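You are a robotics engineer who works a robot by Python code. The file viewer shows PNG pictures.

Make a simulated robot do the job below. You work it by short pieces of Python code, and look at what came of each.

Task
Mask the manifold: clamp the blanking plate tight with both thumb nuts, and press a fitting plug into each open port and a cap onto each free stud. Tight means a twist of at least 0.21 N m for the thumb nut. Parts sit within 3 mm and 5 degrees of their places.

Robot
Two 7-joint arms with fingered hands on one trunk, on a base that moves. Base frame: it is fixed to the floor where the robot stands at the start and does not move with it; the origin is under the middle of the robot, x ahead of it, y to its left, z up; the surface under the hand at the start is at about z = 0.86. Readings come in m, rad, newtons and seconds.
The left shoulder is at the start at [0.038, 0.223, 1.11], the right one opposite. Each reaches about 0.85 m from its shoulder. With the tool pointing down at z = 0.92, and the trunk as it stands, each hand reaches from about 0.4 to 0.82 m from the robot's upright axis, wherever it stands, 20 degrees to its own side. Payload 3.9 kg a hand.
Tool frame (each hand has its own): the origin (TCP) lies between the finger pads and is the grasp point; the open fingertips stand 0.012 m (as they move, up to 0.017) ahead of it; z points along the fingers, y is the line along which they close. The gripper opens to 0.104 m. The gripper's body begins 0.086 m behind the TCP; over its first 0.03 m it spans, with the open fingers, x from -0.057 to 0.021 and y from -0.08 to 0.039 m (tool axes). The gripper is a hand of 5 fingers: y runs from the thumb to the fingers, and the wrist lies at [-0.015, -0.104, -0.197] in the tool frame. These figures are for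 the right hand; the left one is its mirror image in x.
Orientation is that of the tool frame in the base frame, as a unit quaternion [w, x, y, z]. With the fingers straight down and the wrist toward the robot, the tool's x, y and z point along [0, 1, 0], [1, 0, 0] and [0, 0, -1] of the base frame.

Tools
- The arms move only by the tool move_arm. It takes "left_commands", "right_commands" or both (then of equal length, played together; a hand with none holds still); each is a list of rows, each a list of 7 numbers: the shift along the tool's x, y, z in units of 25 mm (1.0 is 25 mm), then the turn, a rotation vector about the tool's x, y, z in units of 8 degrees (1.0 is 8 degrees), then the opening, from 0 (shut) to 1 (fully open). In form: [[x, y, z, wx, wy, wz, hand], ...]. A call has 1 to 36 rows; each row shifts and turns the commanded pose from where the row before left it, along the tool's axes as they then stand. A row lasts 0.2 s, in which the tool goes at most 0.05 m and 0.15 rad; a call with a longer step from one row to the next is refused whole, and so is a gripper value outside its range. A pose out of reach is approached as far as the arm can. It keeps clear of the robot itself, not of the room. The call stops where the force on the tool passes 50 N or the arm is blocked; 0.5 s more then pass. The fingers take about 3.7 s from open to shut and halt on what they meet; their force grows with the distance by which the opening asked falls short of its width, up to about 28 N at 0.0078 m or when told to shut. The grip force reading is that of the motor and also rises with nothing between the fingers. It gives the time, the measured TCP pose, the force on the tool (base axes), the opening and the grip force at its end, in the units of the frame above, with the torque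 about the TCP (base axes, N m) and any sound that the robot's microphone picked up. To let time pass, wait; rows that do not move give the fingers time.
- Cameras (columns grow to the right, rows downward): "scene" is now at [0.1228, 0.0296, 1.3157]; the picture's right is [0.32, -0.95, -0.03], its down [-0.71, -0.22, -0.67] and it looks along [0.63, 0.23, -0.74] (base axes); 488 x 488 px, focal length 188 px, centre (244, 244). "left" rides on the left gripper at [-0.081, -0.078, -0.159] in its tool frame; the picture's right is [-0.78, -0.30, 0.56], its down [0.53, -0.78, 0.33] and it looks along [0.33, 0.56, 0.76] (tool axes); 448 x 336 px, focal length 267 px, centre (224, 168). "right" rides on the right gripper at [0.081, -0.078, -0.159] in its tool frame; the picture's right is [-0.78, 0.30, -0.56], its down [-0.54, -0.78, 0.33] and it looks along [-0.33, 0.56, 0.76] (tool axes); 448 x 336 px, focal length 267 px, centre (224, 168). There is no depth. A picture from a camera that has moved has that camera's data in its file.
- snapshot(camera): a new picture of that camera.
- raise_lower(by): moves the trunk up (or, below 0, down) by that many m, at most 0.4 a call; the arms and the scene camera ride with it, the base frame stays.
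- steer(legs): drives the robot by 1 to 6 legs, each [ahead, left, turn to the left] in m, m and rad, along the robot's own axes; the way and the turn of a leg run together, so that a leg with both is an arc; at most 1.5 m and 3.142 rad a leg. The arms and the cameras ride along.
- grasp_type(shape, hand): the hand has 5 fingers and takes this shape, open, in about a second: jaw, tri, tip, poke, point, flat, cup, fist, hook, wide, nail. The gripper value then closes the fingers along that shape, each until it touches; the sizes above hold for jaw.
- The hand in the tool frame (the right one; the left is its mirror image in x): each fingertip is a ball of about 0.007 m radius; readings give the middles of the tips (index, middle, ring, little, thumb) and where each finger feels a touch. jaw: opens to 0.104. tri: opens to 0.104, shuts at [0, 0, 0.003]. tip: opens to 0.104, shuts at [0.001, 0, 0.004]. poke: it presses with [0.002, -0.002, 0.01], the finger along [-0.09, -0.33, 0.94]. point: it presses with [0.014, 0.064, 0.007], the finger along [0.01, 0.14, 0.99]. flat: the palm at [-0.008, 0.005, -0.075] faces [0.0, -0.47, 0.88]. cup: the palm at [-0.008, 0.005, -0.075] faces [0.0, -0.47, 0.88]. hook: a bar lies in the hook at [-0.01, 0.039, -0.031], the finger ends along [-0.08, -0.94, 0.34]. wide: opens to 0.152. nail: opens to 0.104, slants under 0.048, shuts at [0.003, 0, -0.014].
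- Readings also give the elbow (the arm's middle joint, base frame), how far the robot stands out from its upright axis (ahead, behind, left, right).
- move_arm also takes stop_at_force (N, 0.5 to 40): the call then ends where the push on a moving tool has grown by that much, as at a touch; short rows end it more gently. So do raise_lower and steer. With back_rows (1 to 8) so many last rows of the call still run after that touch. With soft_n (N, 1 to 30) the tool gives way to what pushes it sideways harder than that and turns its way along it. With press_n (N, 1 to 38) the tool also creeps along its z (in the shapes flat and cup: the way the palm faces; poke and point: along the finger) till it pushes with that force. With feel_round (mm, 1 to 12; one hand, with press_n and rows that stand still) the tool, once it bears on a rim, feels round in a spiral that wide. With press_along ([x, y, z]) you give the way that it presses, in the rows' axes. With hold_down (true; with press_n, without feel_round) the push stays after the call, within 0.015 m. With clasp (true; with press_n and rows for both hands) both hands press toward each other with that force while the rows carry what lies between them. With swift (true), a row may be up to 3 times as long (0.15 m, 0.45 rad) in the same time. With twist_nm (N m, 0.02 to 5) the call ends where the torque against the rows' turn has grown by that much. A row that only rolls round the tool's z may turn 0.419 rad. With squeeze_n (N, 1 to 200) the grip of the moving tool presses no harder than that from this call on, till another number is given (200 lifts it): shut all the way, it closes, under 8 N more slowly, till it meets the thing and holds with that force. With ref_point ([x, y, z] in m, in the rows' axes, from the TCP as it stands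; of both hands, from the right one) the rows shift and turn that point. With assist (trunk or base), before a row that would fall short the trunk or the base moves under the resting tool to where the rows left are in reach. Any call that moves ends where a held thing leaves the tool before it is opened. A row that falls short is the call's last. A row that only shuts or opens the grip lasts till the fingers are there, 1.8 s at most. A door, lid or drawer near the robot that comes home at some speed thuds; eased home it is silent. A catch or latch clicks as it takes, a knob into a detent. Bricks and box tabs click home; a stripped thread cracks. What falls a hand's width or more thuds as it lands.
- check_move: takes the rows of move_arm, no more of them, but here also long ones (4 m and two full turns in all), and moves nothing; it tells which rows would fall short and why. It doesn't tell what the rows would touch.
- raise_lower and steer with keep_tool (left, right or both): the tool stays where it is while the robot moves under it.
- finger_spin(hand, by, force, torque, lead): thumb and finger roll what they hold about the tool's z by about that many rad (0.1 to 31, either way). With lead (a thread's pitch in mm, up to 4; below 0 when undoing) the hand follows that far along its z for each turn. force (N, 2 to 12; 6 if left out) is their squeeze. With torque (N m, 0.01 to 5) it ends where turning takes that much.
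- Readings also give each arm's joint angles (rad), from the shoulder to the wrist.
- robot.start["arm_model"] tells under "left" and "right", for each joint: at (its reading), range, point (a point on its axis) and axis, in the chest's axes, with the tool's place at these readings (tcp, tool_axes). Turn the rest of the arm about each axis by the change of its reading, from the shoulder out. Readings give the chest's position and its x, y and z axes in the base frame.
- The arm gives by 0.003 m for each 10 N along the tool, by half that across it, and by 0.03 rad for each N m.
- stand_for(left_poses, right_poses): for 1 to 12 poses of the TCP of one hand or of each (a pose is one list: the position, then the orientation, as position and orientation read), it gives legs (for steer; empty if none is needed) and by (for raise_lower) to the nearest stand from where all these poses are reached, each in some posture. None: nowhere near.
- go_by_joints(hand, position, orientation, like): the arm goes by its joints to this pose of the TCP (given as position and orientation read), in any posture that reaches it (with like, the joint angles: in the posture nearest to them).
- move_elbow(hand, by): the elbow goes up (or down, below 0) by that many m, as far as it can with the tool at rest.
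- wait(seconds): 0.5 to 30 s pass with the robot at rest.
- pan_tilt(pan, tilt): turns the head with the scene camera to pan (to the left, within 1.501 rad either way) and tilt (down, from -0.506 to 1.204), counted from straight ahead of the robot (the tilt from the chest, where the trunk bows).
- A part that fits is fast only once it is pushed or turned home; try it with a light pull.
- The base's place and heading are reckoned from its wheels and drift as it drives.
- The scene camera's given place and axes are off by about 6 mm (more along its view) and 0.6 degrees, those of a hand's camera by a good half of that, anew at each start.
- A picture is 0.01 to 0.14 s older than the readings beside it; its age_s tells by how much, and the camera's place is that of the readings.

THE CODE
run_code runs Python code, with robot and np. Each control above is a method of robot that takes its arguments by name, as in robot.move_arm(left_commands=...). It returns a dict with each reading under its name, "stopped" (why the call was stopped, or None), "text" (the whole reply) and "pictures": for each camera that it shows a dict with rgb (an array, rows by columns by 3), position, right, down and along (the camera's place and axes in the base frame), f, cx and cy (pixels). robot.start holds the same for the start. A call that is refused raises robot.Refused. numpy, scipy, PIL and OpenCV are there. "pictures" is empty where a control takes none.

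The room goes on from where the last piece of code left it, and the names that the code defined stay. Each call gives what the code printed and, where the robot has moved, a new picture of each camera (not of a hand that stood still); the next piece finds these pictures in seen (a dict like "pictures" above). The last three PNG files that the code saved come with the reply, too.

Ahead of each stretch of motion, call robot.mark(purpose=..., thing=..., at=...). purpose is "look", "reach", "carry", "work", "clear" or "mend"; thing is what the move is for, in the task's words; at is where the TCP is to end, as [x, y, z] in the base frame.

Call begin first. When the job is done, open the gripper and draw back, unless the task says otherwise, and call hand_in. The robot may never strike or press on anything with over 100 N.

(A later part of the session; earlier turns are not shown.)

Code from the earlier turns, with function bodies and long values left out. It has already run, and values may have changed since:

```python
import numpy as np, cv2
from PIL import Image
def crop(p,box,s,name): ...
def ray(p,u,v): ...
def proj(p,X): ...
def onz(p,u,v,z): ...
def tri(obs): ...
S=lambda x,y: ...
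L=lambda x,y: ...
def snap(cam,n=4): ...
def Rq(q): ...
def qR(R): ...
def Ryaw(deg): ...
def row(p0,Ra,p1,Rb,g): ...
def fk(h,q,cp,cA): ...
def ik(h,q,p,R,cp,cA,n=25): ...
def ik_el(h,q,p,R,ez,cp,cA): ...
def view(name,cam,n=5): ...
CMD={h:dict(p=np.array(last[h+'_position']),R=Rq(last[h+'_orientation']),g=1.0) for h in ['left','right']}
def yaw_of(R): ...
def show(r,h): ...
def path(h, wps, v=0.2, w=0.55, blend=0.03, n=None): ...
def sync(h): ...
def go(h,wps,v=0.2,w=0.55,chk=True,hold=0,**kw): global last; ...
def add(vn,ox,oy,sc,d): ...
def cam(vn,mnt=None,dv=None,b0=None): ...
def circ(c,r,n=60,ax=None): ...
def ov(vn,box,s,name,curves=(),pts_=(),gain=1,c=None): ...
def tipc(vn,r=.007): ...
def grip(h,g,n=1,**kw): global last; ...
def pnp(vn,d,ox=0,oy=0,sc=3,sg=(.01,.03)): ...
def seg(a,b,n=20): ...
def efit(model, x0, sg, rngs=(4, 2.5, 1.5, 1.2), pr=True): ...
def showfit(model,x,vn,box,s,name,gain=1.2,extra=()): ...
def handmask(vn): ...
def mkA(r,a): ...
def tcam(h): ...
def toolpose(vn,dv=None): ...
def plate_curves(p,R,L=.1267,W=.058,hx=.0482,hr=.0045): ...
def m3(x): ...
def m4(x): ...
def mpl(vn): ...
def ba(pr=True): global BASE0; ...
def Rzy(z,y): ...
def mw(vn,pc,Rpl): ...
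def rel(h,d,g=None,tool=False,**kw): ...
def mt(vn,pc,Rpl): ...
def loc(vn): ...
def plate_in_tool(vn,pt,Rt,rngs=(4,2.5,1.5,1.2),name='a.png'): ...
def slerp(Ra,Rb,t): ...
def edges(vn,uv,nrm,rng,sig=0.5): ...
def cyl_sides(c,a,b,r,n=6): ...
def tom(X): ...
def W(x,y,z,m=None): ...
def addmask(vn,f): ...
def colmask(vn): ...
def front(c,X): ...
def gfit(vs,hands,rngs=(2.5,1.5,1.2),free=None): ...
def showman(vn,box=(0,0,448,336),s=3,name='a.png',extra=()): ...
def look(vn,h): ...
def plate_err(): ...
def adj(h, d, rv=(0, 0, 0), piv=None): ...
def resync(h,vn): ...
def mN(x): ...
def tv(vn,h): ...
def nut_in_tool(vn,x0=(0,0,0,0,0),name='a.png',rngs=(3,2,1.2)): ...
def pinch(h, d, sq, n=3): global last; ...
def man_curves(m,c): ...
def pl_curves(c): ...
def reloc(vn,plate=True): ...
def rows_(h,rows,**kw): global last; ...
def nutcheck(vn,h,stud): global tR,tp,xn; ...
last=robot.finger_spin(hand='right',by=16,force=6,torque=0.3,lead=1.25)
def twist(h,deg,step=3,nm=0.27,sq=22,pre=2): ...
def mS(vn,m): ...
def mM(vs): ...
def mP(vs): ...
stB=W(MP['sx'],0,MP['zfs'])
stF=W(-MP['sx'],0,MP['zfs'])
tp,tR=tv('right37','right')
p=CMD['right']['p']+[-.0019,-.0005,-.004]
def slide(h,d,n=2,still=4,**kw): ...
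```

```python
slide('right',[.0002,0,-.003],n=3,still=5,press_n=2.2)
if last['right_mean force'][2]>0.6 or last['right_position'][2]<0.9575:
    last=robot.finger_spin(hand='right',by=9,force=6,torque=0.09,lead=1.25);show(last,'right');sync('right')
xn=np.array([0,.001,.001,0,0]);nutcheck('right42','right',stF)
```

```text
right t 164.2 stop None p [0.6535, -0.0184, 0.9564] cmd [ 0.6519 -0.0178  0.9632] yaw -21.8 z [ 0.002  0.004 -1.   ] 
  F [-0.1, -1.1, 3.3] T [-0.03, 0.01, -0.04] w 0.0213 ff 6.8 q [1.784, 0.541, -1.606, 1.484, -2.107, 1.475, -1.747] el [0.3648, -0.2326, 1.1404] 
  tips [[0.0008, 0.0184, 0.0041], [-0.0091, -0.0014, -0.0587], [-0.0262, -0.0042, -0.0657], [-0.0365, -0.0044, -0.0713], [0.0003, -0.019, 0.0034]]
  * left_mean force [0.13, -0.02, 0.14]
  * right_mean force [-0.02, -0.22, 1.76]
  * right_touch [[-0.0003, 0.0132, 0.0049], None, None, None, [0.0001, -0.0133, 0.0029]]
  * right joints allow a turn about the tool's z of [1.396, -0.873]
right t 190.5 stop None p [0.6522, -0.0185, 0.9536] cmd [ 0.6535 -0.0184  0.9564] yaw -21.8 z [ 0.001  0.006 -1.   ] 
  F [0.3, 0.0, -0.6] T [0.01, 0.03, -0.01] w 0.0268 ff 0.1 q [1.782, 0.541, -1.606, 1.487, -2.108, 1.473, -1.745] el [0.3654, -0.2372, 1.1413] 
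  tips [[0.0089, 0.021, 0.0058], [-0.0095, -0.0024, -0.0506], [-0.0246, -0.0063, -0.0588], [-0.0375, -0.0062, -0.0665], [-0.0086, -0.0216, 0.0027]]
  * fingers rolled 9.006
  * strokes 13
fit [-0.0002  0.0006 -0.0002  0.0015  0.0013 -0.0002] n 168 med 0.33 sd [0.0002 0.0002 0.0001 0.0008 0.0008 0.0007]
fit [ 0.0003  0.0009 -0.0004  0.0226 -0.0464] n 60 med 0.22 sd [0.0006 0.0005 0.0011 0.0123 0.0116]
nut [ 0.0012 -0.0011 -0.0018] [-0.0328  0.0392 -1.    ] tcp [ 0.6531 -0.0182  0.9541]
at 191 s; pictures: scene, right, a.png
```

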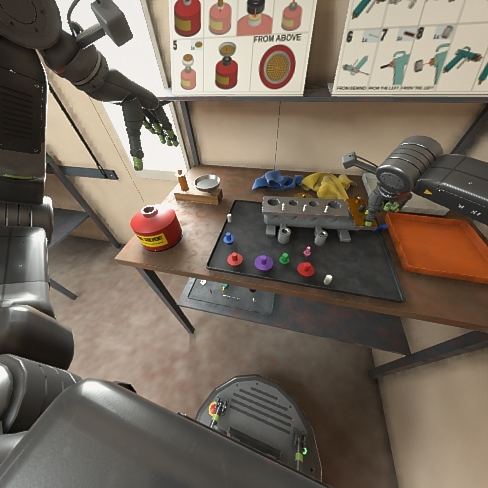

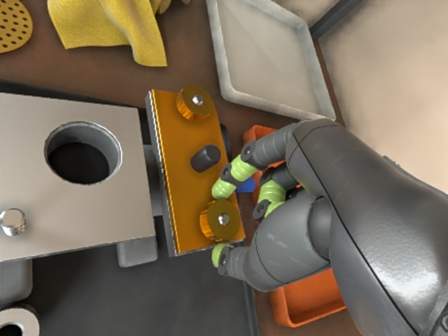

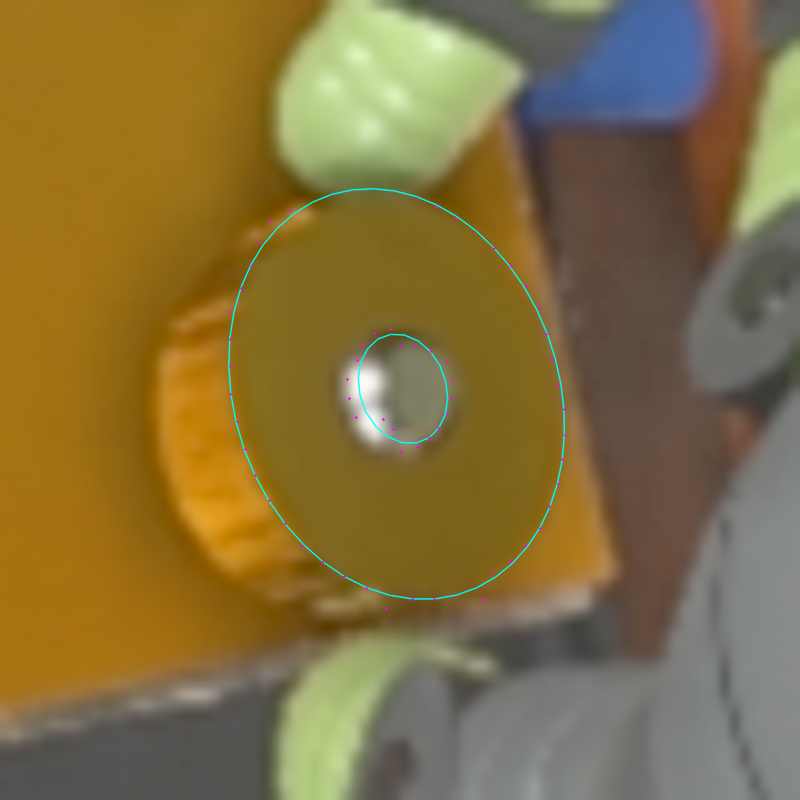

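```python
last=robot.finger_spin(hand='right',by=5,force=6,torque=0.09,lead=0.3);show(last,'right');sync('right')
nutcheck('right43','right',stF)
```

```text
right t 209.3 stop None p [0.653, -0.0193, 0.9547] cmd [ 0.6522 -0.0185  0.9536] yaw -21.8 z [ 0.001  0.006 -1.   ] 
  F [-0.8, -0.1, 0.3] T [-0.02, 0.03, -0.03] w 0.0233 ff 0.1 q [1.78, 0.543, -1.607, 1.487, -2.11, 1.473, -1.745] el [0.3653, -0.2364, 1.1408] 
  tips [[0.0054, 0.022, 0.0046], [-0.0084, -0.0021, -0.0502], [-0.0242, -0.0064, -0.0575], [-0.0371, -0.0074, -0.0648], [-0.0062, -0.0229, 0.0037]]
  * left_mean force [-0.02, -0.17, -0.14]
  * right_mean force [-1.15, 0.11, -0.17]
  * fingers rolled 4.992
  * strokes 8
fit [ 0.0002 -0.0012 -0.0001  0.0014  0.0016  0.0002] n 166 med 0.3 sd [0.0001 0.0001 0.0001 0.0008 0.0007 0.0006]
fit [-0.001   0.0016  0.0028  0.0112 -0.0175] n 56 med 0.21 sd [0.0004 0.0004 0.0009 0.0126 0.0128]
nut [ 0.001  -0.0024 -0.0044] [-0.0123  0.0178 -1.    ] tcp [ 0.6526 -0.018   0.9547]
at 209 s; pictures: scene, a.png
```

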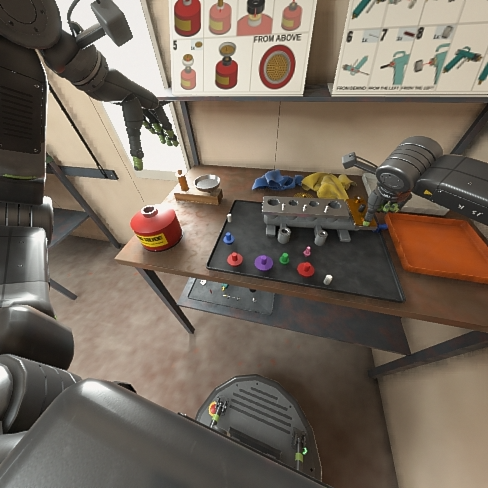

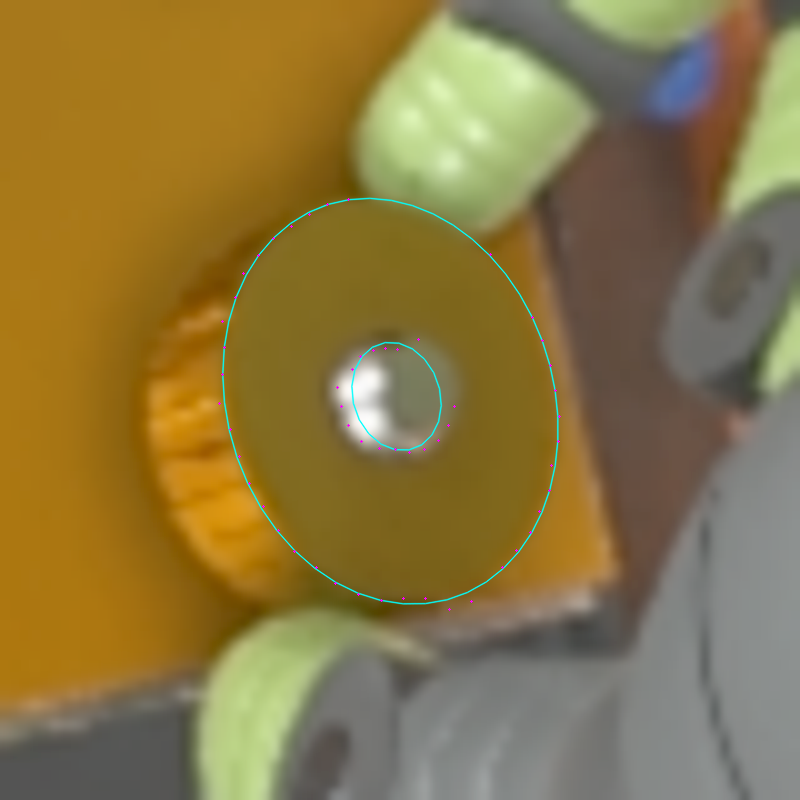

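```python
resync('right','right43');CMD['right']['g']=0.3
nF=tp+tR.apply([-.0005,.001,.0015]);print(nF)
robot.mark(purpose="work",thing="second thumb nut",at=[nF[0],nF[1],0.9545])
grip('right',0.36)
rel('right',[0,0,.027],g=0.45,v=0.06)
last=robot.grasp_type(shape='tri',hand='right');CMD['right']['g']=1.0
grip('right',0.40,n=4)
view('right44','right');reloc('right44');tp,tR=toolpose('right44');resync('right','right44')
xn=nut_in_tool('right44',np.r_[tR.inv().apply(nF-tp),0,0]);print(tp,tp+tR.apply(xn[:3]))
```

```text
[ 0.6533 -0.0188  0.9532]
right t 210.2 stop None p [0.653, -0.0192, 0.9548] cmd [ 0.6528 -0.0187  0.9547] yaw -21.8 z [ 0.001  0.006 -1.   ] 
  F [0.3, 0.8, 0.4] T [0.02, -0.01, -0.01] w 0.0359 ff 0.1 q [1.78, 0.541, -1.607, 1.487, -2.11, 1.473, -1.745] el [0.3653, -0.2364, 1.1408] 
  tips [[-0.0001, 0.0259, 0.0047], [-0.0091, -0.0024, -0.0472], [-0.0254, -0.0065, -0.0556], [-0.0378, -0.0079, -0.062], [0.0005, -0.0272, 0.0027]]
  * left_mean force [0.13, -0.01, -0.25]
  * right_mean force [0.22, -0.24, 0.0]
  * right joints allow a turn about the tool's z of [1.396, -0.873]
right t 211.3 stop None p [0.651, -0.02, 0.9817] cmd [ 0.6528 -0.0187  0.9817] yaw -21.8 z [ 0.002  0.004 -1.   ] 
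  F [0.7, 0.4, -0.1] T [0.03, -0.01, -0.03] w 0.0448 ff 0.1 q [1.824, 0.538, -1.585, 1.473, -2.075, 1.506, -1.778] el [0.3659, -0.2395, 1.1538] 
  tips [[0.0003, 0.0307, 0.0036], [-0.0091, -0.0024, -0.0472], [-0.0254, -0.0065, -0.0556], [-0.0378, -0.0079, -0.062], [-0.0004, -0.031, 0.0022]]
  * right joints allow a turn about the tool's z of [1.396, -0.873]
right t 214.6 stop None p [0.651, -0.02, 0.9813] cmd [ 0.6528 -0.0187  0.9817] yaw -21.8 z [ 0.001  0.006 -1.   ] 
  F [-0.4, 0.4, -0.1] T [0.01, -0.01, 0.03] w 0.0409 ff 0.0 q [1.824, 0.538, -1.587, 1.473, -2.075, 1.506, -1.778] el [0.3659, -0.2395, 1.1538] 
  tips [[0.0095, 0.0283, 0.0039], [-0.0082, 0.0276, 0.003], [-0.0246, -0.0071, -0.0549], [-0.036, -0.0082, -0.0618], [0.0006, -0.0285, 0.0029]]
  * left_mean force [0.05, 0.05, 0.07]
  * right_mean force [-0.01, 0.01, -0.2]
  * right joints allow a turn about the tool's z of [1.396, -0.873]
fit [ 0.0014 -0.0001 -0.0006  0.0004  0.0015 -0.0008] n 180 med 0.3 sd [0.0002 0.0002 0.0001 0.0007 0.0007 0.0006]
fit [-0.0006  0.0016  0.0314 -0.0134 -0.0124] n 56 med 0.24 sd [0.0004 0.0004 0.001  0.0203 0.0159]
[ 0.6524 -0.0186  0.9826] [ 0.6537 -0.0197  0.9511]
at 215 s; pictures: scene, right, a.png
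```

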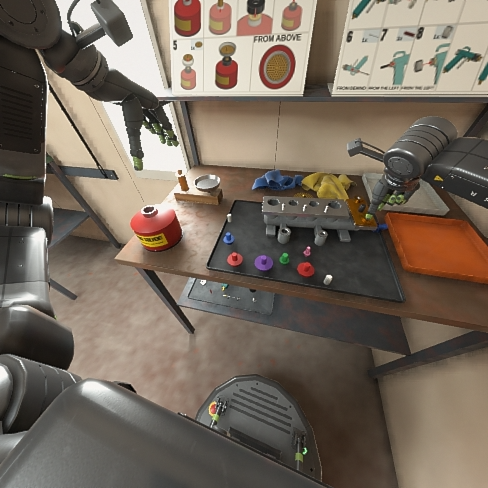

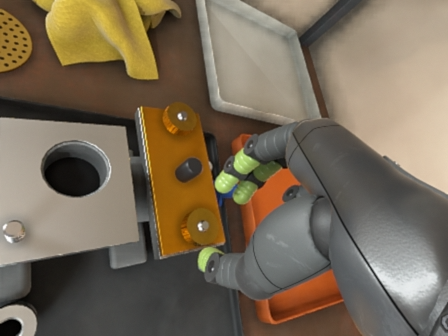

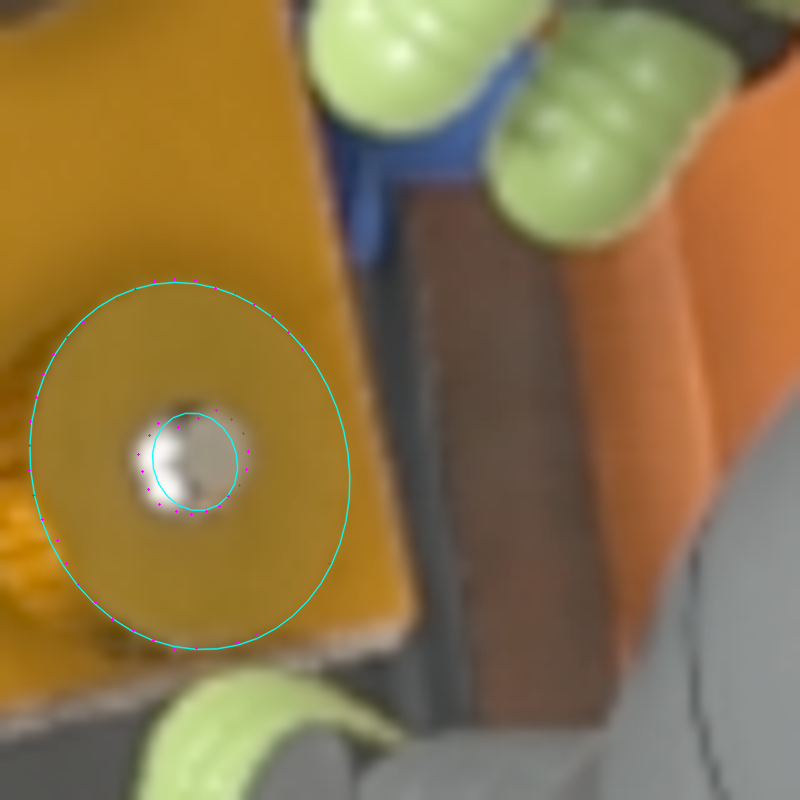

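```python
rel('right',[.0002,0,-.0282],v=0.04,hold=1)
xn=np.array([0,.001,.002,0,0]);nutcheck('right45','right',stF)
pinch('right',[0,0,0],16,n=4)
```

```text
right t 216.2 stop None p [0.6515, -0.0176, 0.9526] cmd [ 0.6519 -0.0193  0.9537] yaw -21.8 z [ 0.001  0.006 -1.   ] 
  F [-0.7, 0.6, 0.2] T [0.03, -0.01, 0.03] w 0.0409 ff 0.0 q [1.778, 0.541, -1.607, 1.487, -2.112, 1.471, -1.744] el [0.3676, -0.2375, 1.1411] 
  tips [[0.0095, 0.0283, 0.0039], [-0.0082, 0.0276, 0.003], [-0.0246, -0.0071, -0.0549], [-0.036, -0.0082, -0.0618], [0.0006, -0.0285, 0.0029]]
  * right joints allow a turn about the tool's z of [1.396, -0.873]
fit [0.0004 0.0001 0.0003 0.0005 0.0013 0.    ] n 165 med 0.31 sd [0.0001 0.0001 0.0001 0.0007 0.0008 0.0006]
fit [-0.0014  0.0018  0.0011  0.0238 -0.0056] n 65 med 0.31 sd [0.0004 0.0004 0.0009 0.0113 0.0115]
nut [ 0.0009 -0.0021 -0.0041] [ 0.0041  0.0258 -1.    ] tcp [ 0.6525 -0.0173  0.9533]
right t 218.5 stop None p [0.6514, -0.0179, 0.9525] cmd [ 0.6519 -0.0193  0.9537] yaw -21.8 z [ 0.001  0.006 -1.   ] 
  F [-0.7, -0.7, 0.7] T [0.04, 0.0, 0.0] w 0.0194 ff 10.8 q [1.778, 0.541, -1.607, 1.489, -2.112, 1.471, -1.744] el [0.3663, -0.2392, 1.1395] 
  tips [[0.0089, 0.0164, 0.0039], [-0.0079, 0.015, 0.0038], [-0.0252, -0.0053, -0.0644], [-0.0376, -0.006, -0.0694], [-0.0004, -0.019, 0.0043]]
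  * left_mean force [-0.16, 0.0, -0.08]
  * right_mean force [-0.19, -0.03, -0.07]
  * right_touch [[0.008, 0.0119, 0.0039], [-0.0062, 0.0106, 0.0041], None, None, [0.0008, -0.0143, 0.0032]]
  * right joints allow a turn about the tool's z of [1.396, -0.873]
at 219 s; pictures: scene, right, a.png
```

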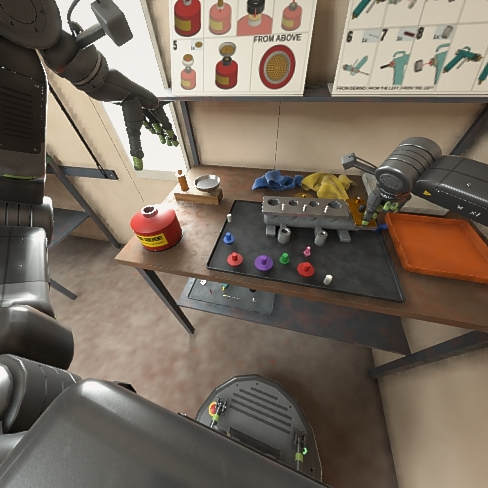

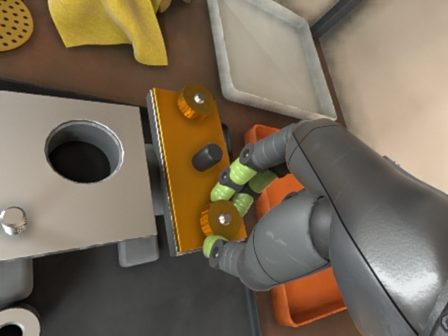

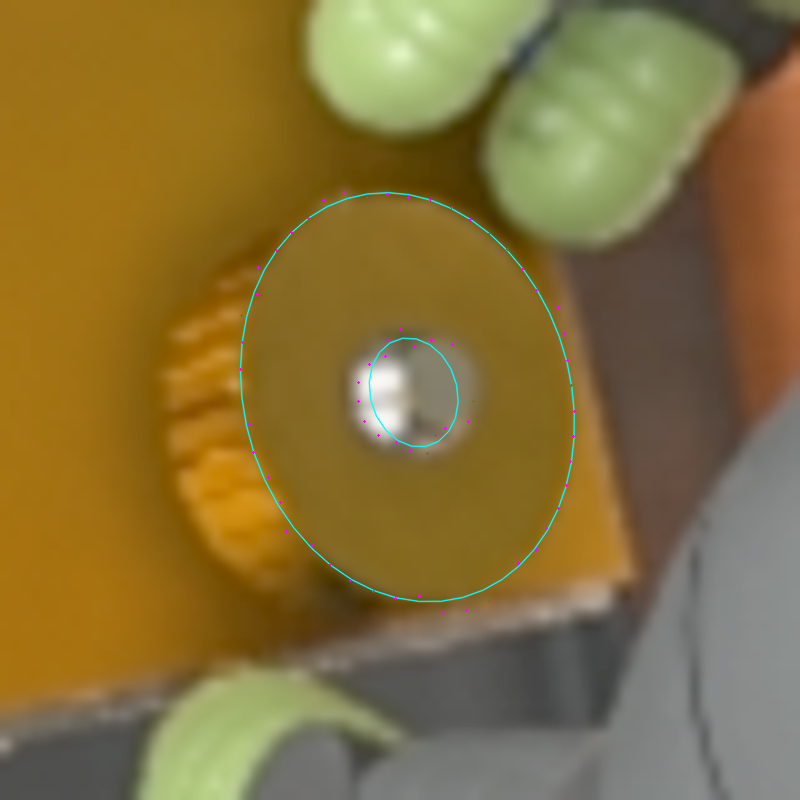

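```python
def twist(h,deg,step=3,nm=0.27,sq=18,pre=1,d=(0,0,0),fs=6):
    n=int(round(deg/step));t=CMD[h]['R'].inv().apply(d)/.025/n
    rows=[[0]*7]*pre+[list(t)+[0,0,deg/n/8,0]]*n+[[0]*7]*2
    c=robot.check_move(**{h+'_commands':rows});assert 'every row is in reach' in c,c['text']
    return rows_(h,rows,twist_nm=nm,squeeze_n=sq,stop_at_force=fs)
sync('right');twist('right',30,nm=0.18);
```

```text
right t 222.5 stop None p [0.6517, -0.0177, 0.9526] cmd [ 0.6514 -0.0179  0.9525] yaw -51.7 z [ 0.002  0.001 -1.   ] 
  F [-1.6, 1.1, -0.5] T [0.0, -0.01, 0.12] w 0.0171 ff 17.9 q [1.778, 0.372, -1.621, 1.295, -2.096, 1.761, -1.337] el [0.3878, -0.1852, 1.1426] 
  tips [[0.0096, 0.016, 0.004], [-0.0095, 0.0144, 0.0032], [-0.0259, -0.0041, -0.0657], [-0.0369, -0.0048, -0.0699], [-0.0003, -0.019, 0.0034]]
  * left_mean force [0.08, -0.37, -0.02]
  * right_mean force [-2.62, 0.71, -0.17]
  * right_touch [[0.0076, 0.0114, 0.0039], [-0.0066, 0.0104, 0.0031], None, None, [0.001, -0.014, 0.0031]]
  * right joints allow a turn about the tool's z of [0.873, -1.396]
at 223 s; pictures: scene, right
```

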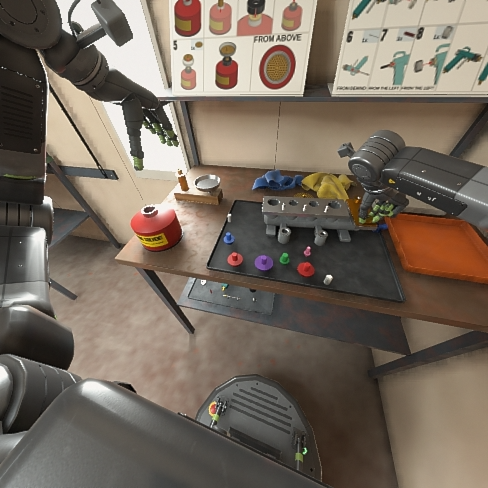

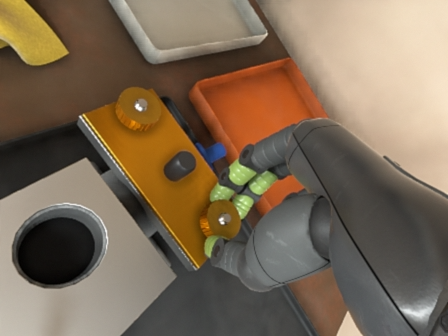

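```python
twist('right',27,step=2.5,nm=0.18,sq=20,pre=0,d=(-.0012,0,0),fs=5);
```

```text
right t 226.5 stop None p [0.6504, -0.017, 0.9532] cmd [ 0.6517 -0.0177  0.9526] yaw -78.2 z [ 0.    -0.002 -1.   ] 
  F [1.3, 1.9, -0.6] T [-0.02, -0.01, 0.27] w 0.0173 ff 19.8 q [1.852, 0.192, -1.796, 0.995, -1.859, 1.874, -1.025] el [0.3914, -0.1271, 1.163] 
  tips [[0.0077, 0.0156, 0.0041], [-0.0094, 0.0142, 0.0031], [-0.0259, -0.0041, -0.0657], [-0.0369, -0.0048, -0.0699], [0.0055, -0.0193, 0.0033]]
  * left_mean force [-0.3, 0.16, 0.01]
  * right_mean force [1.68, 2.11, -0.1]
  * right_touch [[0.0061, 0.0122, 0.0045], [-0.0071, 0.0092, 0.0032], None, None, [0.0056, -0.014, 0.0026]]
  * right joints allow a turn about the tool's z of [0.524, -1.92]
at 227 s; pictures: scene, right
```

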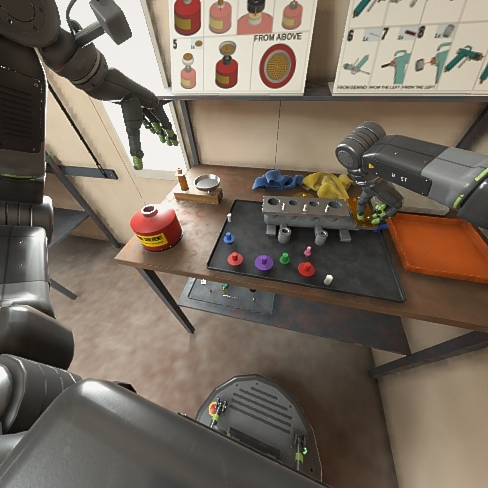

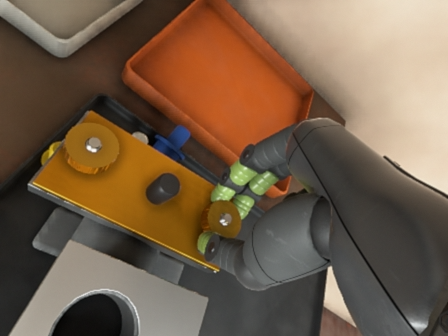

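```python
def tq(h,n=3):
    global last
    T=[]
    for i in range(n):
        last=robot.move_arm(**{h+'_commands':[[0]*7]});T.append(last[h+'_ft_torque'][2]);print(last['time_s'],last[h+'_ft_torque'],last.get(h+'_mean force'),last[h+'_fingertips'][4],last[h+'_finger_force'])
        if abs(last[h+'_fingertips'][4][0])>.0075: break
    return np.mean(T)
print(tq('right',3))
```

```text
226.8 [0.01, 0.01, 0.23] [2.12, 2.24, -0.05] [0.0034, -0.0191, 0.0035] 19.3
227.1 [-0.02, 0.02, 0.14] [1.42, 2.57, -0.04] [0.0034, -0.0191, 0.0035] 19.7
227.6 [0.02, -0.03, 0.13] [2.41, 2.71, -0.21] [0.0029, -0.0195, 0.0033] 20.3
0.16666666666666666
at 228 s; pictures: scene
```

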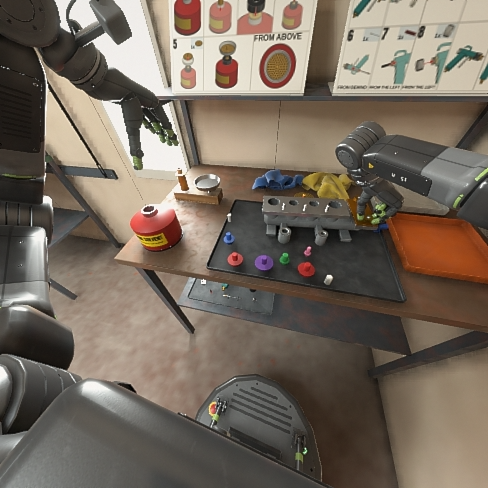

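```python
twist('right',15,step=1.5,nm=0.17,sq=20,pre=0,d=(.0004,.0007,0),fs=6);
```

```text
right t 230.4 stop None p [0.6526, -0.0168, 0.9517] cmd [ 0.6504 -0.017   0.9532] yaw -93.2 z [ 0.002  0.008 -1.   ] 
  F [3.4, 0.9, -0.4] T [-0.03, 0.01, 0.25] w 0.017 ff 19.9 q [1.822, 0.084, -1.785, 0.747, -1.815, 1.965, -0.92] el [0.3942, -0.0932, 1.1561] 
  tips [[0.0091, 0.0146, 0.0042], [-0.0088, 0.0161, 0.0033], [-0.0259, -0.0041, -0.0657], [-0.0369, -0.0048, -0.0699], [-0.0024, -0.0185, 0.0031]]
  * left_mean force [-0.18, 0.08, -0.06]
  * right_mean force [4.35, 2.64, -0.03]
  * right_touch [[0.0061, 0.0125, 0.0041], [-0.0086, 0.012, 0.0034], None, None, [-0.0007, -0.0138, 0.0029]]
  * right joints allow a turn about the tool's z of [0.175, -2.269]
at 230 s; pictures: scene, right
```

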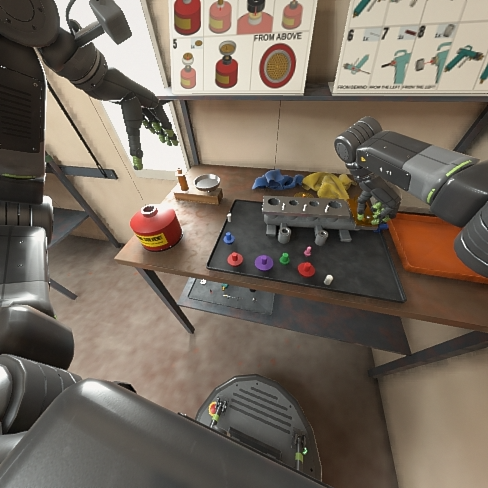

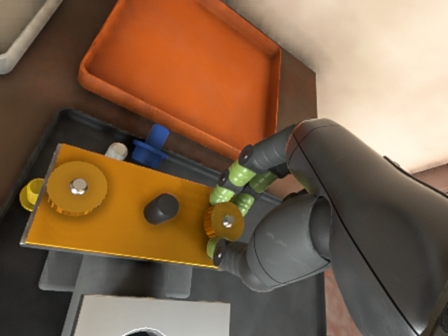

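```python
twist('right',8,step=2,nm=0.1,sq=20,pre=0,d=(.0007,.0004,0),fs=6);
print(tq('right',2))
```

```text
right t 231.9 stop None p [0.6545, -0.0176, 0.9534] cmd [ 0.6526 -0.0168  0.9517] yaw -101.5 z [-0.001  0.006 -1.   ] 
  F [4.1, 0.2, 0.7] T [-0.06, -0.01, 0.18] w 0.0172 ff 20.3 q [1.799, -0.003, -1.787, 0.543, -1.803, 2.004, -0.901] el [0.3928, -0.0634, 1.1479] 
  tips [[0.0091, 0.0146, 0.0042], [-0.0099, 0.0161, 0.004], [-0.0259, -0.0041, -0.0657], [-0.0369, -0.0048, -0.0699], [0.0036, -0.018, 0.0024]]
  * left_mean force [0.4, -0.18, -0.05]
  * right_mean force [3.82, -0.62, -0.11]
  * right_touch [[0.0062, 0.0099, 0.0031], [-0.007, 0.0134, 0.0039], None, None, [0.0019, -0.0149, 0.0034]]
  * right joints allow a turn about the tool's z of [0.0, -2.269]
232.1 [-0.04, 0.01, 0.2] [4.51, -1.1, -0.49] [0.0036, -0.018, 0.0024] 20.1
232.4 [-0.05, -0.01, 0.2] [4.07, -0.2, 0.28] [0.002, -0.0181, 0.0035] 20.5
0.2
at 232 s; pictures: scene, right
```

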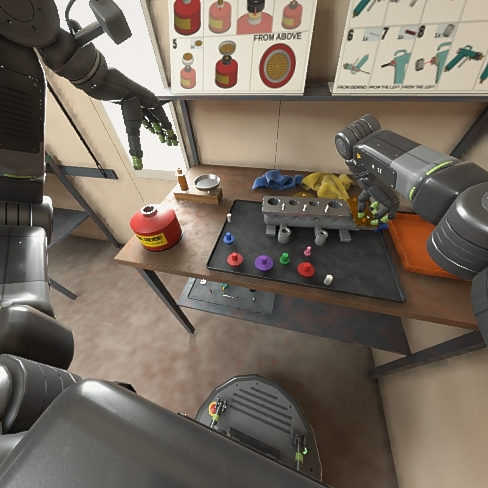

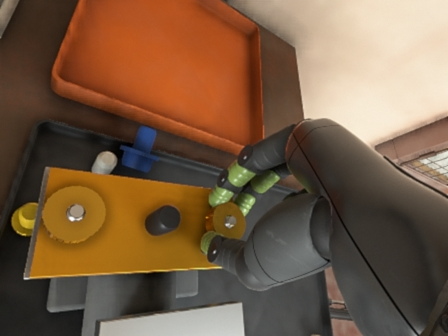

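```python
grip('right',0.38)
sync('right');CMD['right']['p']=np.array([.6530,-.0177,.9532])
go('right',[([.6528,-.0184,.9536],Ryaw(-30),0.38)],w=0.7)
xn=np.array([0,.001,.002,0,0]);nutcheck('right46','right',stF)
```

```text
right t 235.9 stop None p [0.655, -0.0178, 0.9535] cmd [ 0.6545 -0.0176  0.9534] yaw -101.7 z [-0.004  0.002 -1.   ] 
  F [0.2, 0.2, -0.3] T [-0.02, 0.01, 0.0] w 0.0411 ff 0.1 q [1.796, -0.014, -1.791, 0.517, -1.805, 2.002, -0.915] el [0.3934, -0.0597, 1.1433] 
  tips [[0.0086, 0.0264, 0.0038], [-0.0076, 0.0268, 0.0042], [-0.0252, -0.0085, -0.0552], [-0.0362, -0.0079, -0.0624], [0.0005, -0.0282, 0.0019]]
  * left_mean force [-0.09, -0.09, 0.0]
  * right_mean force [0.38, 0.02, 0.05]
  * right joints allow a turn about the tool's z of [0.0, -2.269]
right t 238.6 stop None p [0.6528, -0.0177, 0.9516] cmd [ 0.6528 -0.0184  0.9536] yaw -30.0 z [ 0.006  0.001 -1.   ] 
  F [0.3, -0.2, 0.5] T [0.0, 0.01, -0.04] w 0.0411 ff 0.0 q [1.908, 0.482, -1.808, 1.456, -2.0, 1.452, -1.559] el [0.3636, -0.2218, 1.1747] 
  tips [[0.0086, 0.0264, 0.0038], [-0.0076, 0.0268, 0.0042], [-0.0252, -0.0085, -0.0552], [-0.0368, -0.0096, -0.062], [0.0005, -0.0282, 0.0019]]
  * right joints allow a turn about the tool's z of [1.396, -1.047]
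fit [-0.0003  0.0007 -0.0008  0.0008  0.0011 -0.0006] n 156 med 0.28 sd [0.0002 0.0002 0.0001 0.0008 0.0008 0.0007]
fit [-0.0017  0.0019  0.0021  0.0201 -0.0044] n 62 med 0.16 sd [0.0004 0.0004 0.0007 0.0107 0.0112]
nut [ 0.0009 -0.0026 -0.0046] [ 0.0109  0.0231 -0.9999] tcp [ 0.6528 -0.0173  0.9538]
at 239 s; pictures: scene, right, a.png
```

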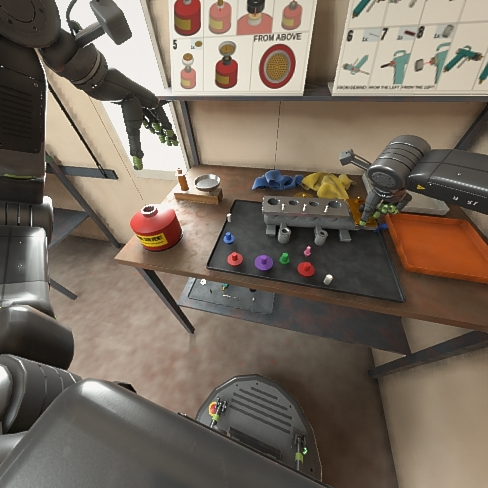

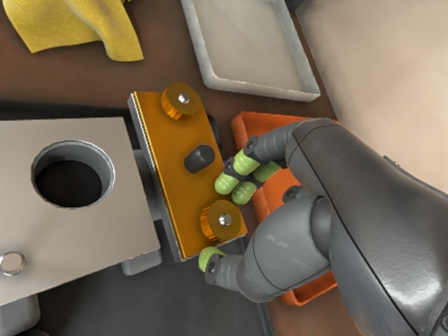

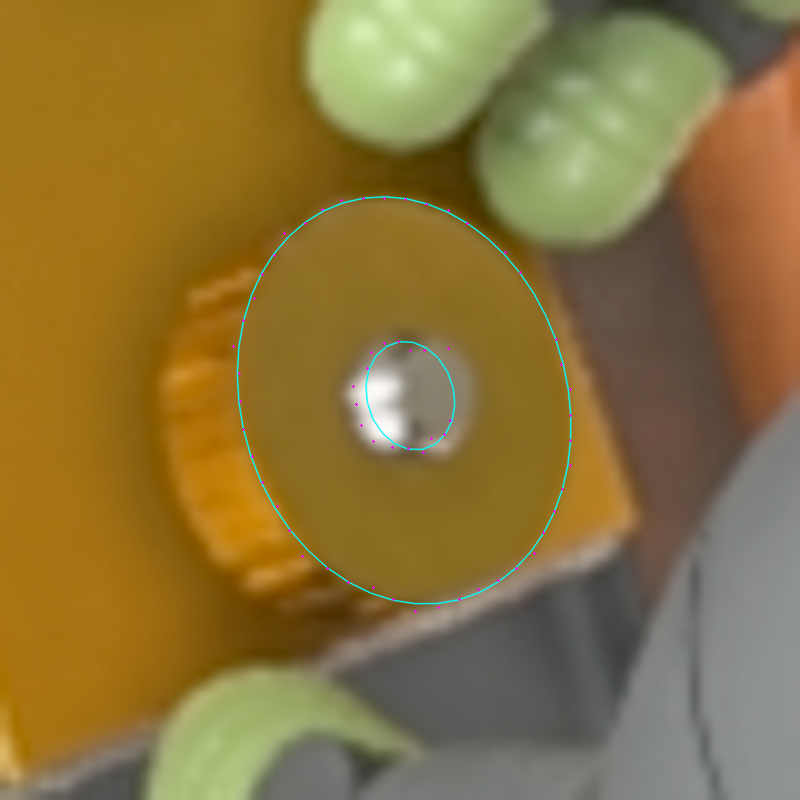

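```python
pinch('right',[-.0004,0,0],25,n=5)
sync('right');twist('right',36,step=3,nm=0.3,sq=25,pre=3,fs=7);
```

```text
right t 241.1 stop None p [0.6518, -0.0187, 0.9523] cmd [ 0.6526 -0.0187  0.9536] yaw -30.1 z [ 0.004  0.005 -1.   ] 
  F [0.2, -1.8, -0.1] T [-0.05, -0.01, -0.03] w 0.0185 ff 17.6 q [1.908, 0.485, -1.806, 1.457, -1.998, 1.452, -1.559] el [0.3672, -0.2253, 1.1751] 
  tips [[0.0094, 0.0155, 0.0042], [-0.0079, 0.014, 0.0041], [-0.0254, -0.0086, -0.0634], [-0.0359, -0.0081, -0.0686], [0.0002, -0.0191, 0.0024]]
  * left_mean force [-0.05, -0.07, 0.3]
  * right_mean force [0.36, -1.04, -0.31]
  * right_touch [[0.0086, 0.0115, 0.0039], [-0.0053, 0.011, 0.0041], None, None, [0.0019, -0.0138, 0.0023]]
  * right joints allow a turn about the tool's z of [1.396, -1.047]
right t 244.6 stop stopped in row 11 (right hand): the torque grew by the amount asked; the commanded pose is now the measured one p [0.652, -0.0197, 0.9508] cmd [ 0.6518 -0.0187  0.9523] yaw -51.5 z [ 0.002  0.005 -1.   ] 
  F [-2.7, 0.1, 0.1] T [0.01, -0.01, 0.35] w 0.0159 ff 24.5 q [1.892, 0.36, -1.808, 1.299, -1.946, 1.656, -1.288] el [0.382, -0.1814, 1.1714] 
  tips [[0.0081, 0.015, 0.0039], [-0.0087, 0.0131, 0.0032], [-0.0253, -0.0043, -0.0662], [-0.0377, -0.0051, -0.071], [-0.0042, -0.0178, 0.002]]
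  * right_touch [[0.007, 0.0117, 0.0037], [-0.0063, 0.0091, 0.0023], None, None, [-0.0016, -0.0133, 0.0017]]
  * right joints allow a turn about the tool's z of [0.873, -1.396]
  * stopped in row 11 (right hand) the torque grew by the amount asked; the commanded pose is now the measured one
at 245 s; pictures: scene, right
```

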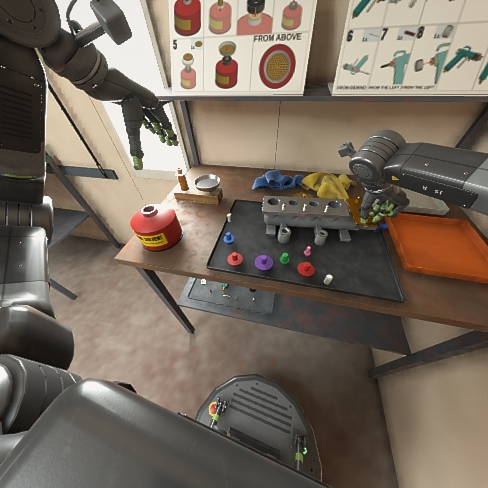

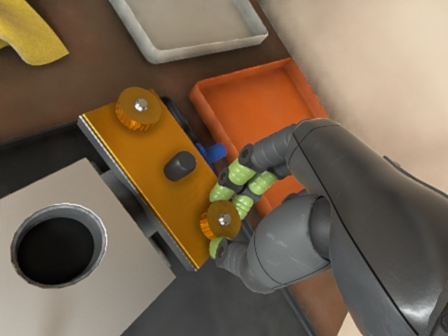

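```python
robot.mark(purpose="clear",thing="second thumb nut",at=[0.653,-0.018,0.985])
grip('right',0.38);sync('right');CMD['right']['p']=np.array([.6523,-.0188,.9525])
robot.mark(purpose="reach",thing="thumb nut",at=[0.7462,0.0046,0.954])
go('right',[([.654,-.018,.986],Ryaw(-45),0.38),([.7462,.0046,.986],Ryaw(-12),0.38),([.7462,.0046,.972],None,0.38)],v=0.1,hold=1)
view('right47','right');reloc('right47');tp,tR=toolpose('right47')
xn=nut_in_tool('right47',np.r_[tR.inv().apply(stB+[0,-.001,-.003]-tp),0,0]);print(tp,tp+tR.apply(xn[:3]))
```

```text
right t 246.3 stop None p [0.652, -0.0193, 0.9508] cmd [ 0.652  -0.0197  0.9508] yaw -51.7 z [ 0.001  0.004 -1.   ] 
  F [-1.2, 0.2, 0.5] T [0.01, 0.02, 0.0] w 0.0411 ff 0.1 q [1.892, 0.358, -1.808, 1.299, -1.946, 1.66, -1.285] el [0.3816, -0.1816, 1.1734] 
  tips [[0.0077, 0.0258, 0.0034], [-0.0088, 0.0269, 0.0048], [-0.0253, -0.0076, -0.0557], [-0.0355, -0.0088, -0.0626], [-0.0004, -0.0279, 0.0038]]
  * left_mean force [-0.1, 0.15, -0.11]
  * right_mean force [-0.03, 0.52, 0.14]
  * right joints allow a turn about the tool's z of [0.873, -1.396]
right t 248.7 stop None p [0.7454, 0.0048, 0.9735] cmd [0.7462 0.0046 0.972 ] yaw -12.0 z [ 0.005  0.004 -1.   ] 
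  F [0.9, 0.2, -0.5] T [-0.01, 0.01, -0.04] w 0.0412 ff 0.1 q [1.843, 0.297, -1.723, 0.93, -1.902, 1.189, -2.162] el [0.3893, -0.1621, 1.1637] 
  tips [[0.0077, 0.0258, 0.0034], [-0.0088, 0.0269, 0.0048], [-0.0254, -0.007, -0.0559], [-0.0361, -0.0079, -0.0618], [-0.0004, -0.0279, 0.0038]]
  * right joints allow a turn about the tool's z of [0.698, -0.524]
fit [-0.0004 -0.0002 -0.0005  0.0002  0.0001 -0.0006] n 98 med 0.44 sd [0.0002 0.0002 0.0002 0.0008 0.0008 0.0008]
fit [-0.0017  0.0018  0.0207  0.0213 -0.0268] n 63 med 0.29 sd [0.0005 0.0005 0.001  0.0125 0.0149]
[0.7463 0.0058 0.973 ] [0.7478 0.0039 0.9523]
at 249 s; pictures: scene, right, a.png
```

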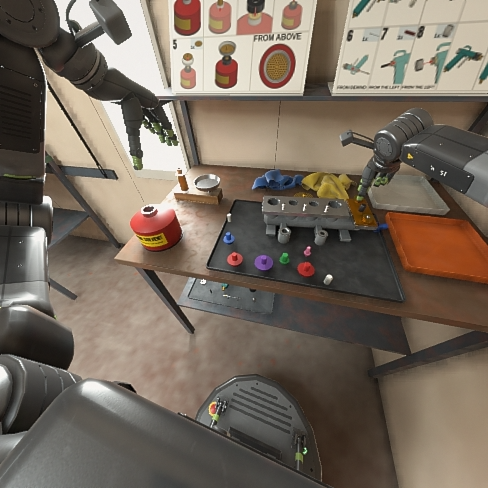

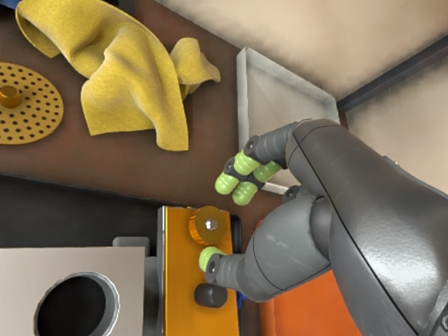

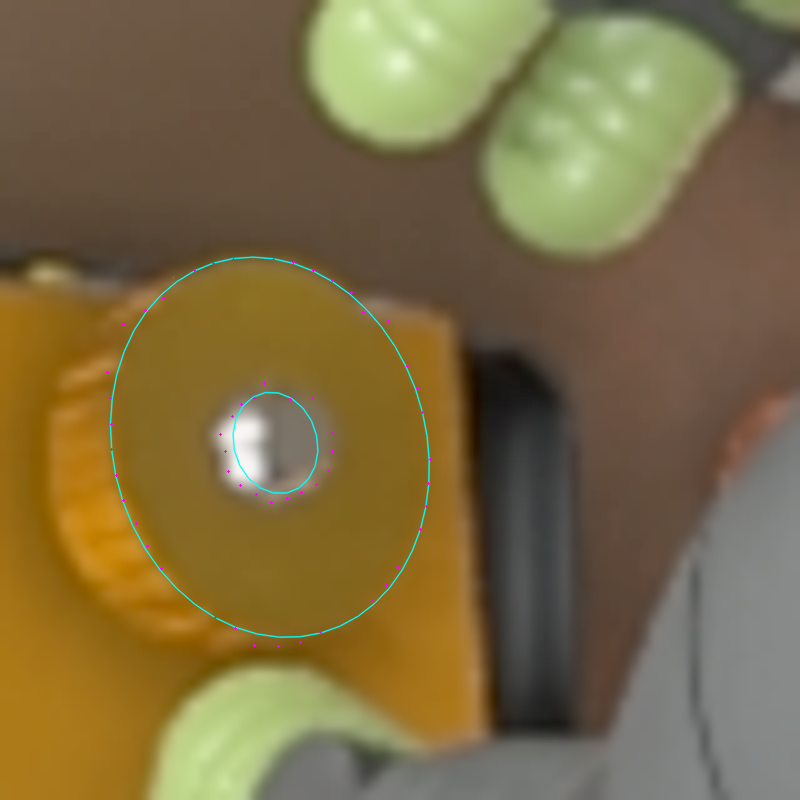

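```python
rel('right',[0,-.0005,-.019],v=0.04)
xn=np.array([-.001,.002,.002,0,0]);nutcheck('right48','right',stB)
d=np.clip(xn[:3]-[-.0013,.0019,.0018],-.0015,.0015);d[2]=0;print(d)
robot.mark(purpose="work",thing="thumb nut",at=[0.7462,0.0046,0.954])
pinch('right',d if np.linalg.norm(d)>.0007 else np.zeros(3),25,n=5)
```

```text
right t 250.0 stop None p [0.7447, 0.0048, 0.9522] cmd [0.7462 0.0041 0.953 ] yaw -12.1 z [ 0.005  0.004 -1.   ] 
  F [-0.4, -0.5, -0.4] T [0.0, -0.01, -0.02] w 0.0412 ff 0.0 q [1.815, 0.305, -1.735, 0.949, -1.923, 1.164, -2.133] el [0.3912, -0.164, 1.1517] 
  tips [[0.0077, 0.0258, 0.0034], [-0.0088, 0.0269, 0.0048], [-0.0254, -0.007, -0.0559], [-0.0361, -0.0079, -0.0618], [-0.0004, -0.0279, 0.0038]]
  * right joints allow a turn about the tool's z of [0.698, -0.524]
fit [ 0.0002 -0.0005  0.0003  0.0003  0.0005 -0.0001] n 82 med 0.3 sd [0.0002 0.0002 0.0002 0.0009 0.0009 0.0009]
fit [-0.0013  0.0027  0.0014  0.0032 -0.0349] n 60 med 0.19 sd [0.0004 0.0004 0.0008 0.0109 0.0108]
nut [ 0.0015 -0.0019 -0.0045] [-0.0277  0.0127 -1.0002] tcp [0.7458 0.0056 0.9532]
[-0.      0.0008  0.    ]
right t 252.3 stop None p [0.7455, 0.0018, 0.952] cmd [0.7469 0.0039 0.953 ] yaw -12.3 z [ 0.006  0.002 -1.   ] 
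  F [-0.7, -2.6, -0.2] T [0.0, -0.02, -0.03] w 0.0174 ff 25.3 q [1.813, 0.305, -1.735, 0.946, -1.925, 1.162, -2.135] el [0.3875, -0.163, 1.1528] 
  tips [[0.0105, 0.0156, 0.0038], [-0.0089, 0.0118, 0.0028], [-0.0234, -0.007, -0.0631], [-0.0357, -0.0068, -0.0694], [-0.0001, -0.0198, 0.0016]]
  * left_mean force [0.0, 0.03, -0.02]
  * right_mean force [-1.07, -1.98, 0.08]
  * right_touch [[0.009, 0.0126, 0.0044], [-0.0066, 0.0093, 0.0028], None, None, [0.0012, -0.0142, 0.0025]]
  * right joints allow a turn about the tool's z of [0.698, -0.524]
at 252 s; pictures: scene, right, a.png
```

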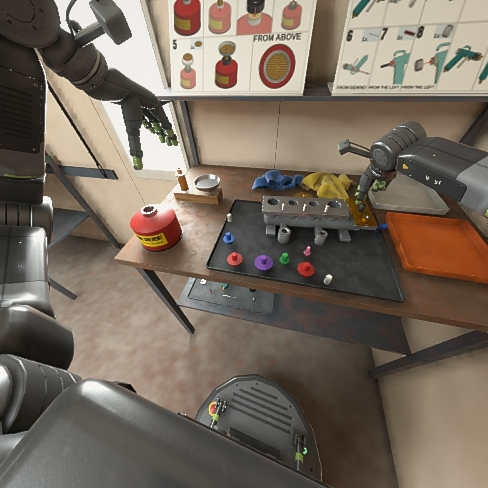

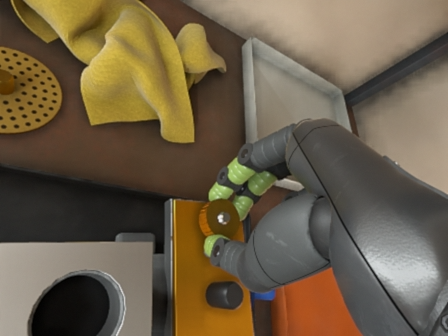

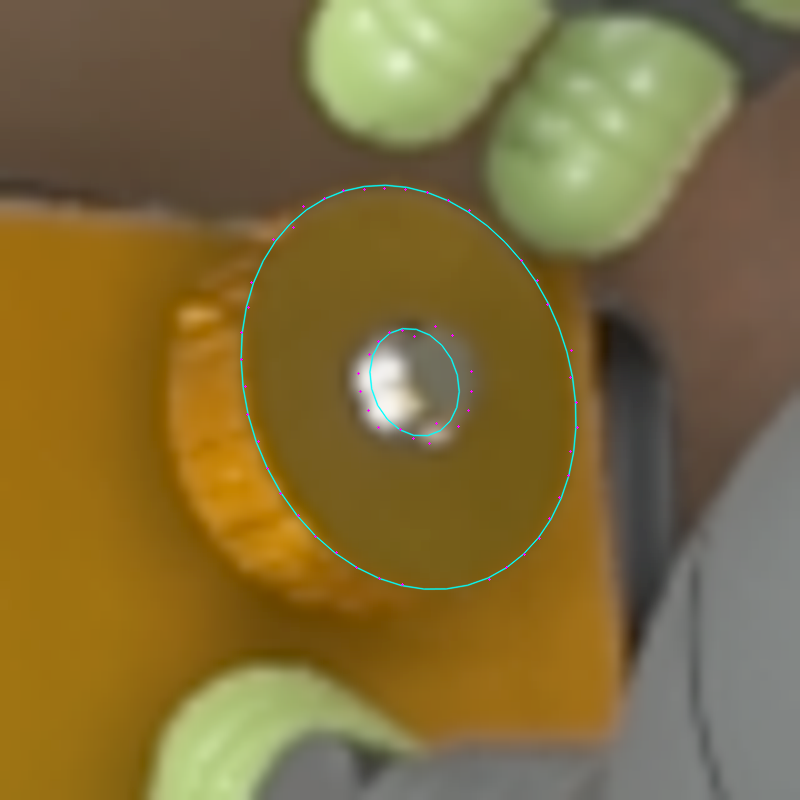

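```python
sync('right');twist('right',33,step=3,nm=0.29,sq=24,pre=0,d=(-.0004,-.0006,0),fs=7);
```

```text
right t 255.3 stop stopped in row 8 (right hand): the torque grew by the amount asked; the commanded pose is now the measured one p [0.7456, 0.0044, 0.9508] cmd [0.7455 0.0018 0.952 ] yaw -32.1 z [ 0.005 -0.002 -1.   ] 
  F [-0.6, 0.1, -0.5] T [0.01, -0.02, 0.28] w 0.0164 ff 24.3 q [1.819, 0.176, -1.777, 0.801, -1.962, 1.335, -1.841] el [0.393, -0.1248, 1.154] 
  tips [[0.0078, 0.015, 0.0046], [-0.0092, 0.0135, 0.0028], [-0.0243, -0.0049, -0.066], [-0.037, -0.0058, -0.0707], [0.0039, -0.019, 0.0034]]
  * right_touch [[0.0059, 0.0123, 0.0037], [-0.0066, 0.009, 0.0027], None, None, [0.0038, -0.0155, 0.0033]]
  * right joints allow a turn about the tool's z of [0.349, -0.873]
  * stopped in row 8 (right hand) the torque grew by the amount asked; the commanded pose is now the measured one
at 255 s; pictures: scene, right
```

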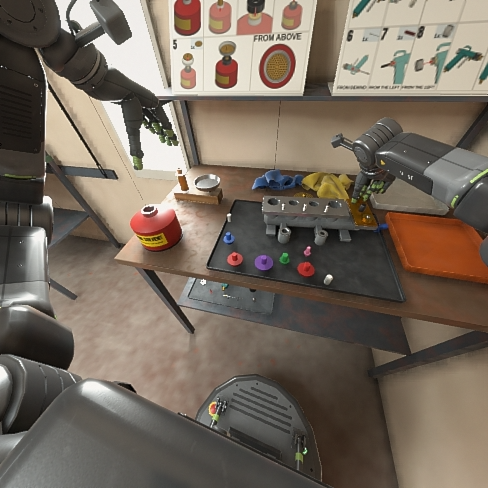

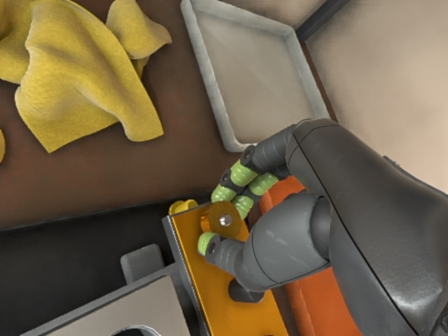

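```python
robot.mark(purpose="clear",thing="thumb nut",at=[0.715,-0.075,0.99])
grip('right',0.38);sync('right');CMD['right']['p']=np.array([.7458,.0038,.952])
go('right',[([.745,.003,.988],None,0.4),([.705,-.085,.99],Ryaw(-12),0.5)],v=0.12)
view('right49','right');reloc('right49');ov('right49',(0,0,448,336),3,'a.png')
Image.fromarray(np.hstack([ov('right4',(25,5,180,95),7,None,gain=1.2),ov('right3',(25,0,85,90),7,None,gain=1.2)])).save('b.png')
```

```text
right t 257.1 stop None p [0.7454, 0.0041, 0.9509] cmd [0.7456 0.0044 0.9508] yaw -32.5 z [ 0.002  0.001 -1.   ] 
  F [-0.1, 0.6, 0.2] T [-0.01, 0.04, -0.01] w 0.0384 ff 0.2 q [1.819, 0.175, -1.777, 0.798, -1.962, 1.34, -1.836] el [0.3947, -0.1226, 1.1536] 
  tips [[0.0085, 0.0269, 0.0038], [-0.0084, 0.0265, 0.0037], [-0.0255, -0.0066, -0.0555], [-0.036, -0.0082, -0.0619], [-0.0012, -0.0282, 0.003]]
  * left_mean force [-0.04, -0.27, -0.21]
  * right_mean force [-0.12, -0.07, 0.25]
  * right_touch [None, None, None, None, [0.0035, -0.032, 0.0116]]
  * right joints allow a turn about the tool's z of [0.349, -0.873]
right t 259.2 stop None p [0.7061, -0.0853, 0.9888] cmd [ 0.705 -0.085  0.99 ] yaw -12.1 z [ 0.007 -0.002 -1.   ] 
  F [0.3, 0.2, 0.2] T [0.0, 0.0, 0.01] w 0.0509 ff 0.0 q [1.906, 0.604, -1.73, 1.262, -1.913, 1.218, -2.15] el [0.3522, -0.2605, 1.1764] 
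  tips [[0.0097, 0.0325, 0.0039], [-0.0091, 0.0334, 0.0047], [-0.0256, -0.0073, -0.0542], [-0.036, -0.0082, -0.0619], [-0.0008, -0.033, 0.0032]]
  * right joints allow a turn about the tool's z of [1.222, -0.524]
fit [ 0.0015 -0.0005 -0.      0.0007  0.0009 -0.001 ] n 112 med 0.23 sd [0.0002 0.0002 0.0001 0.0008 0.0009 0.0008]
at 259 s; pictures: scene, right, a.png, b.png
```

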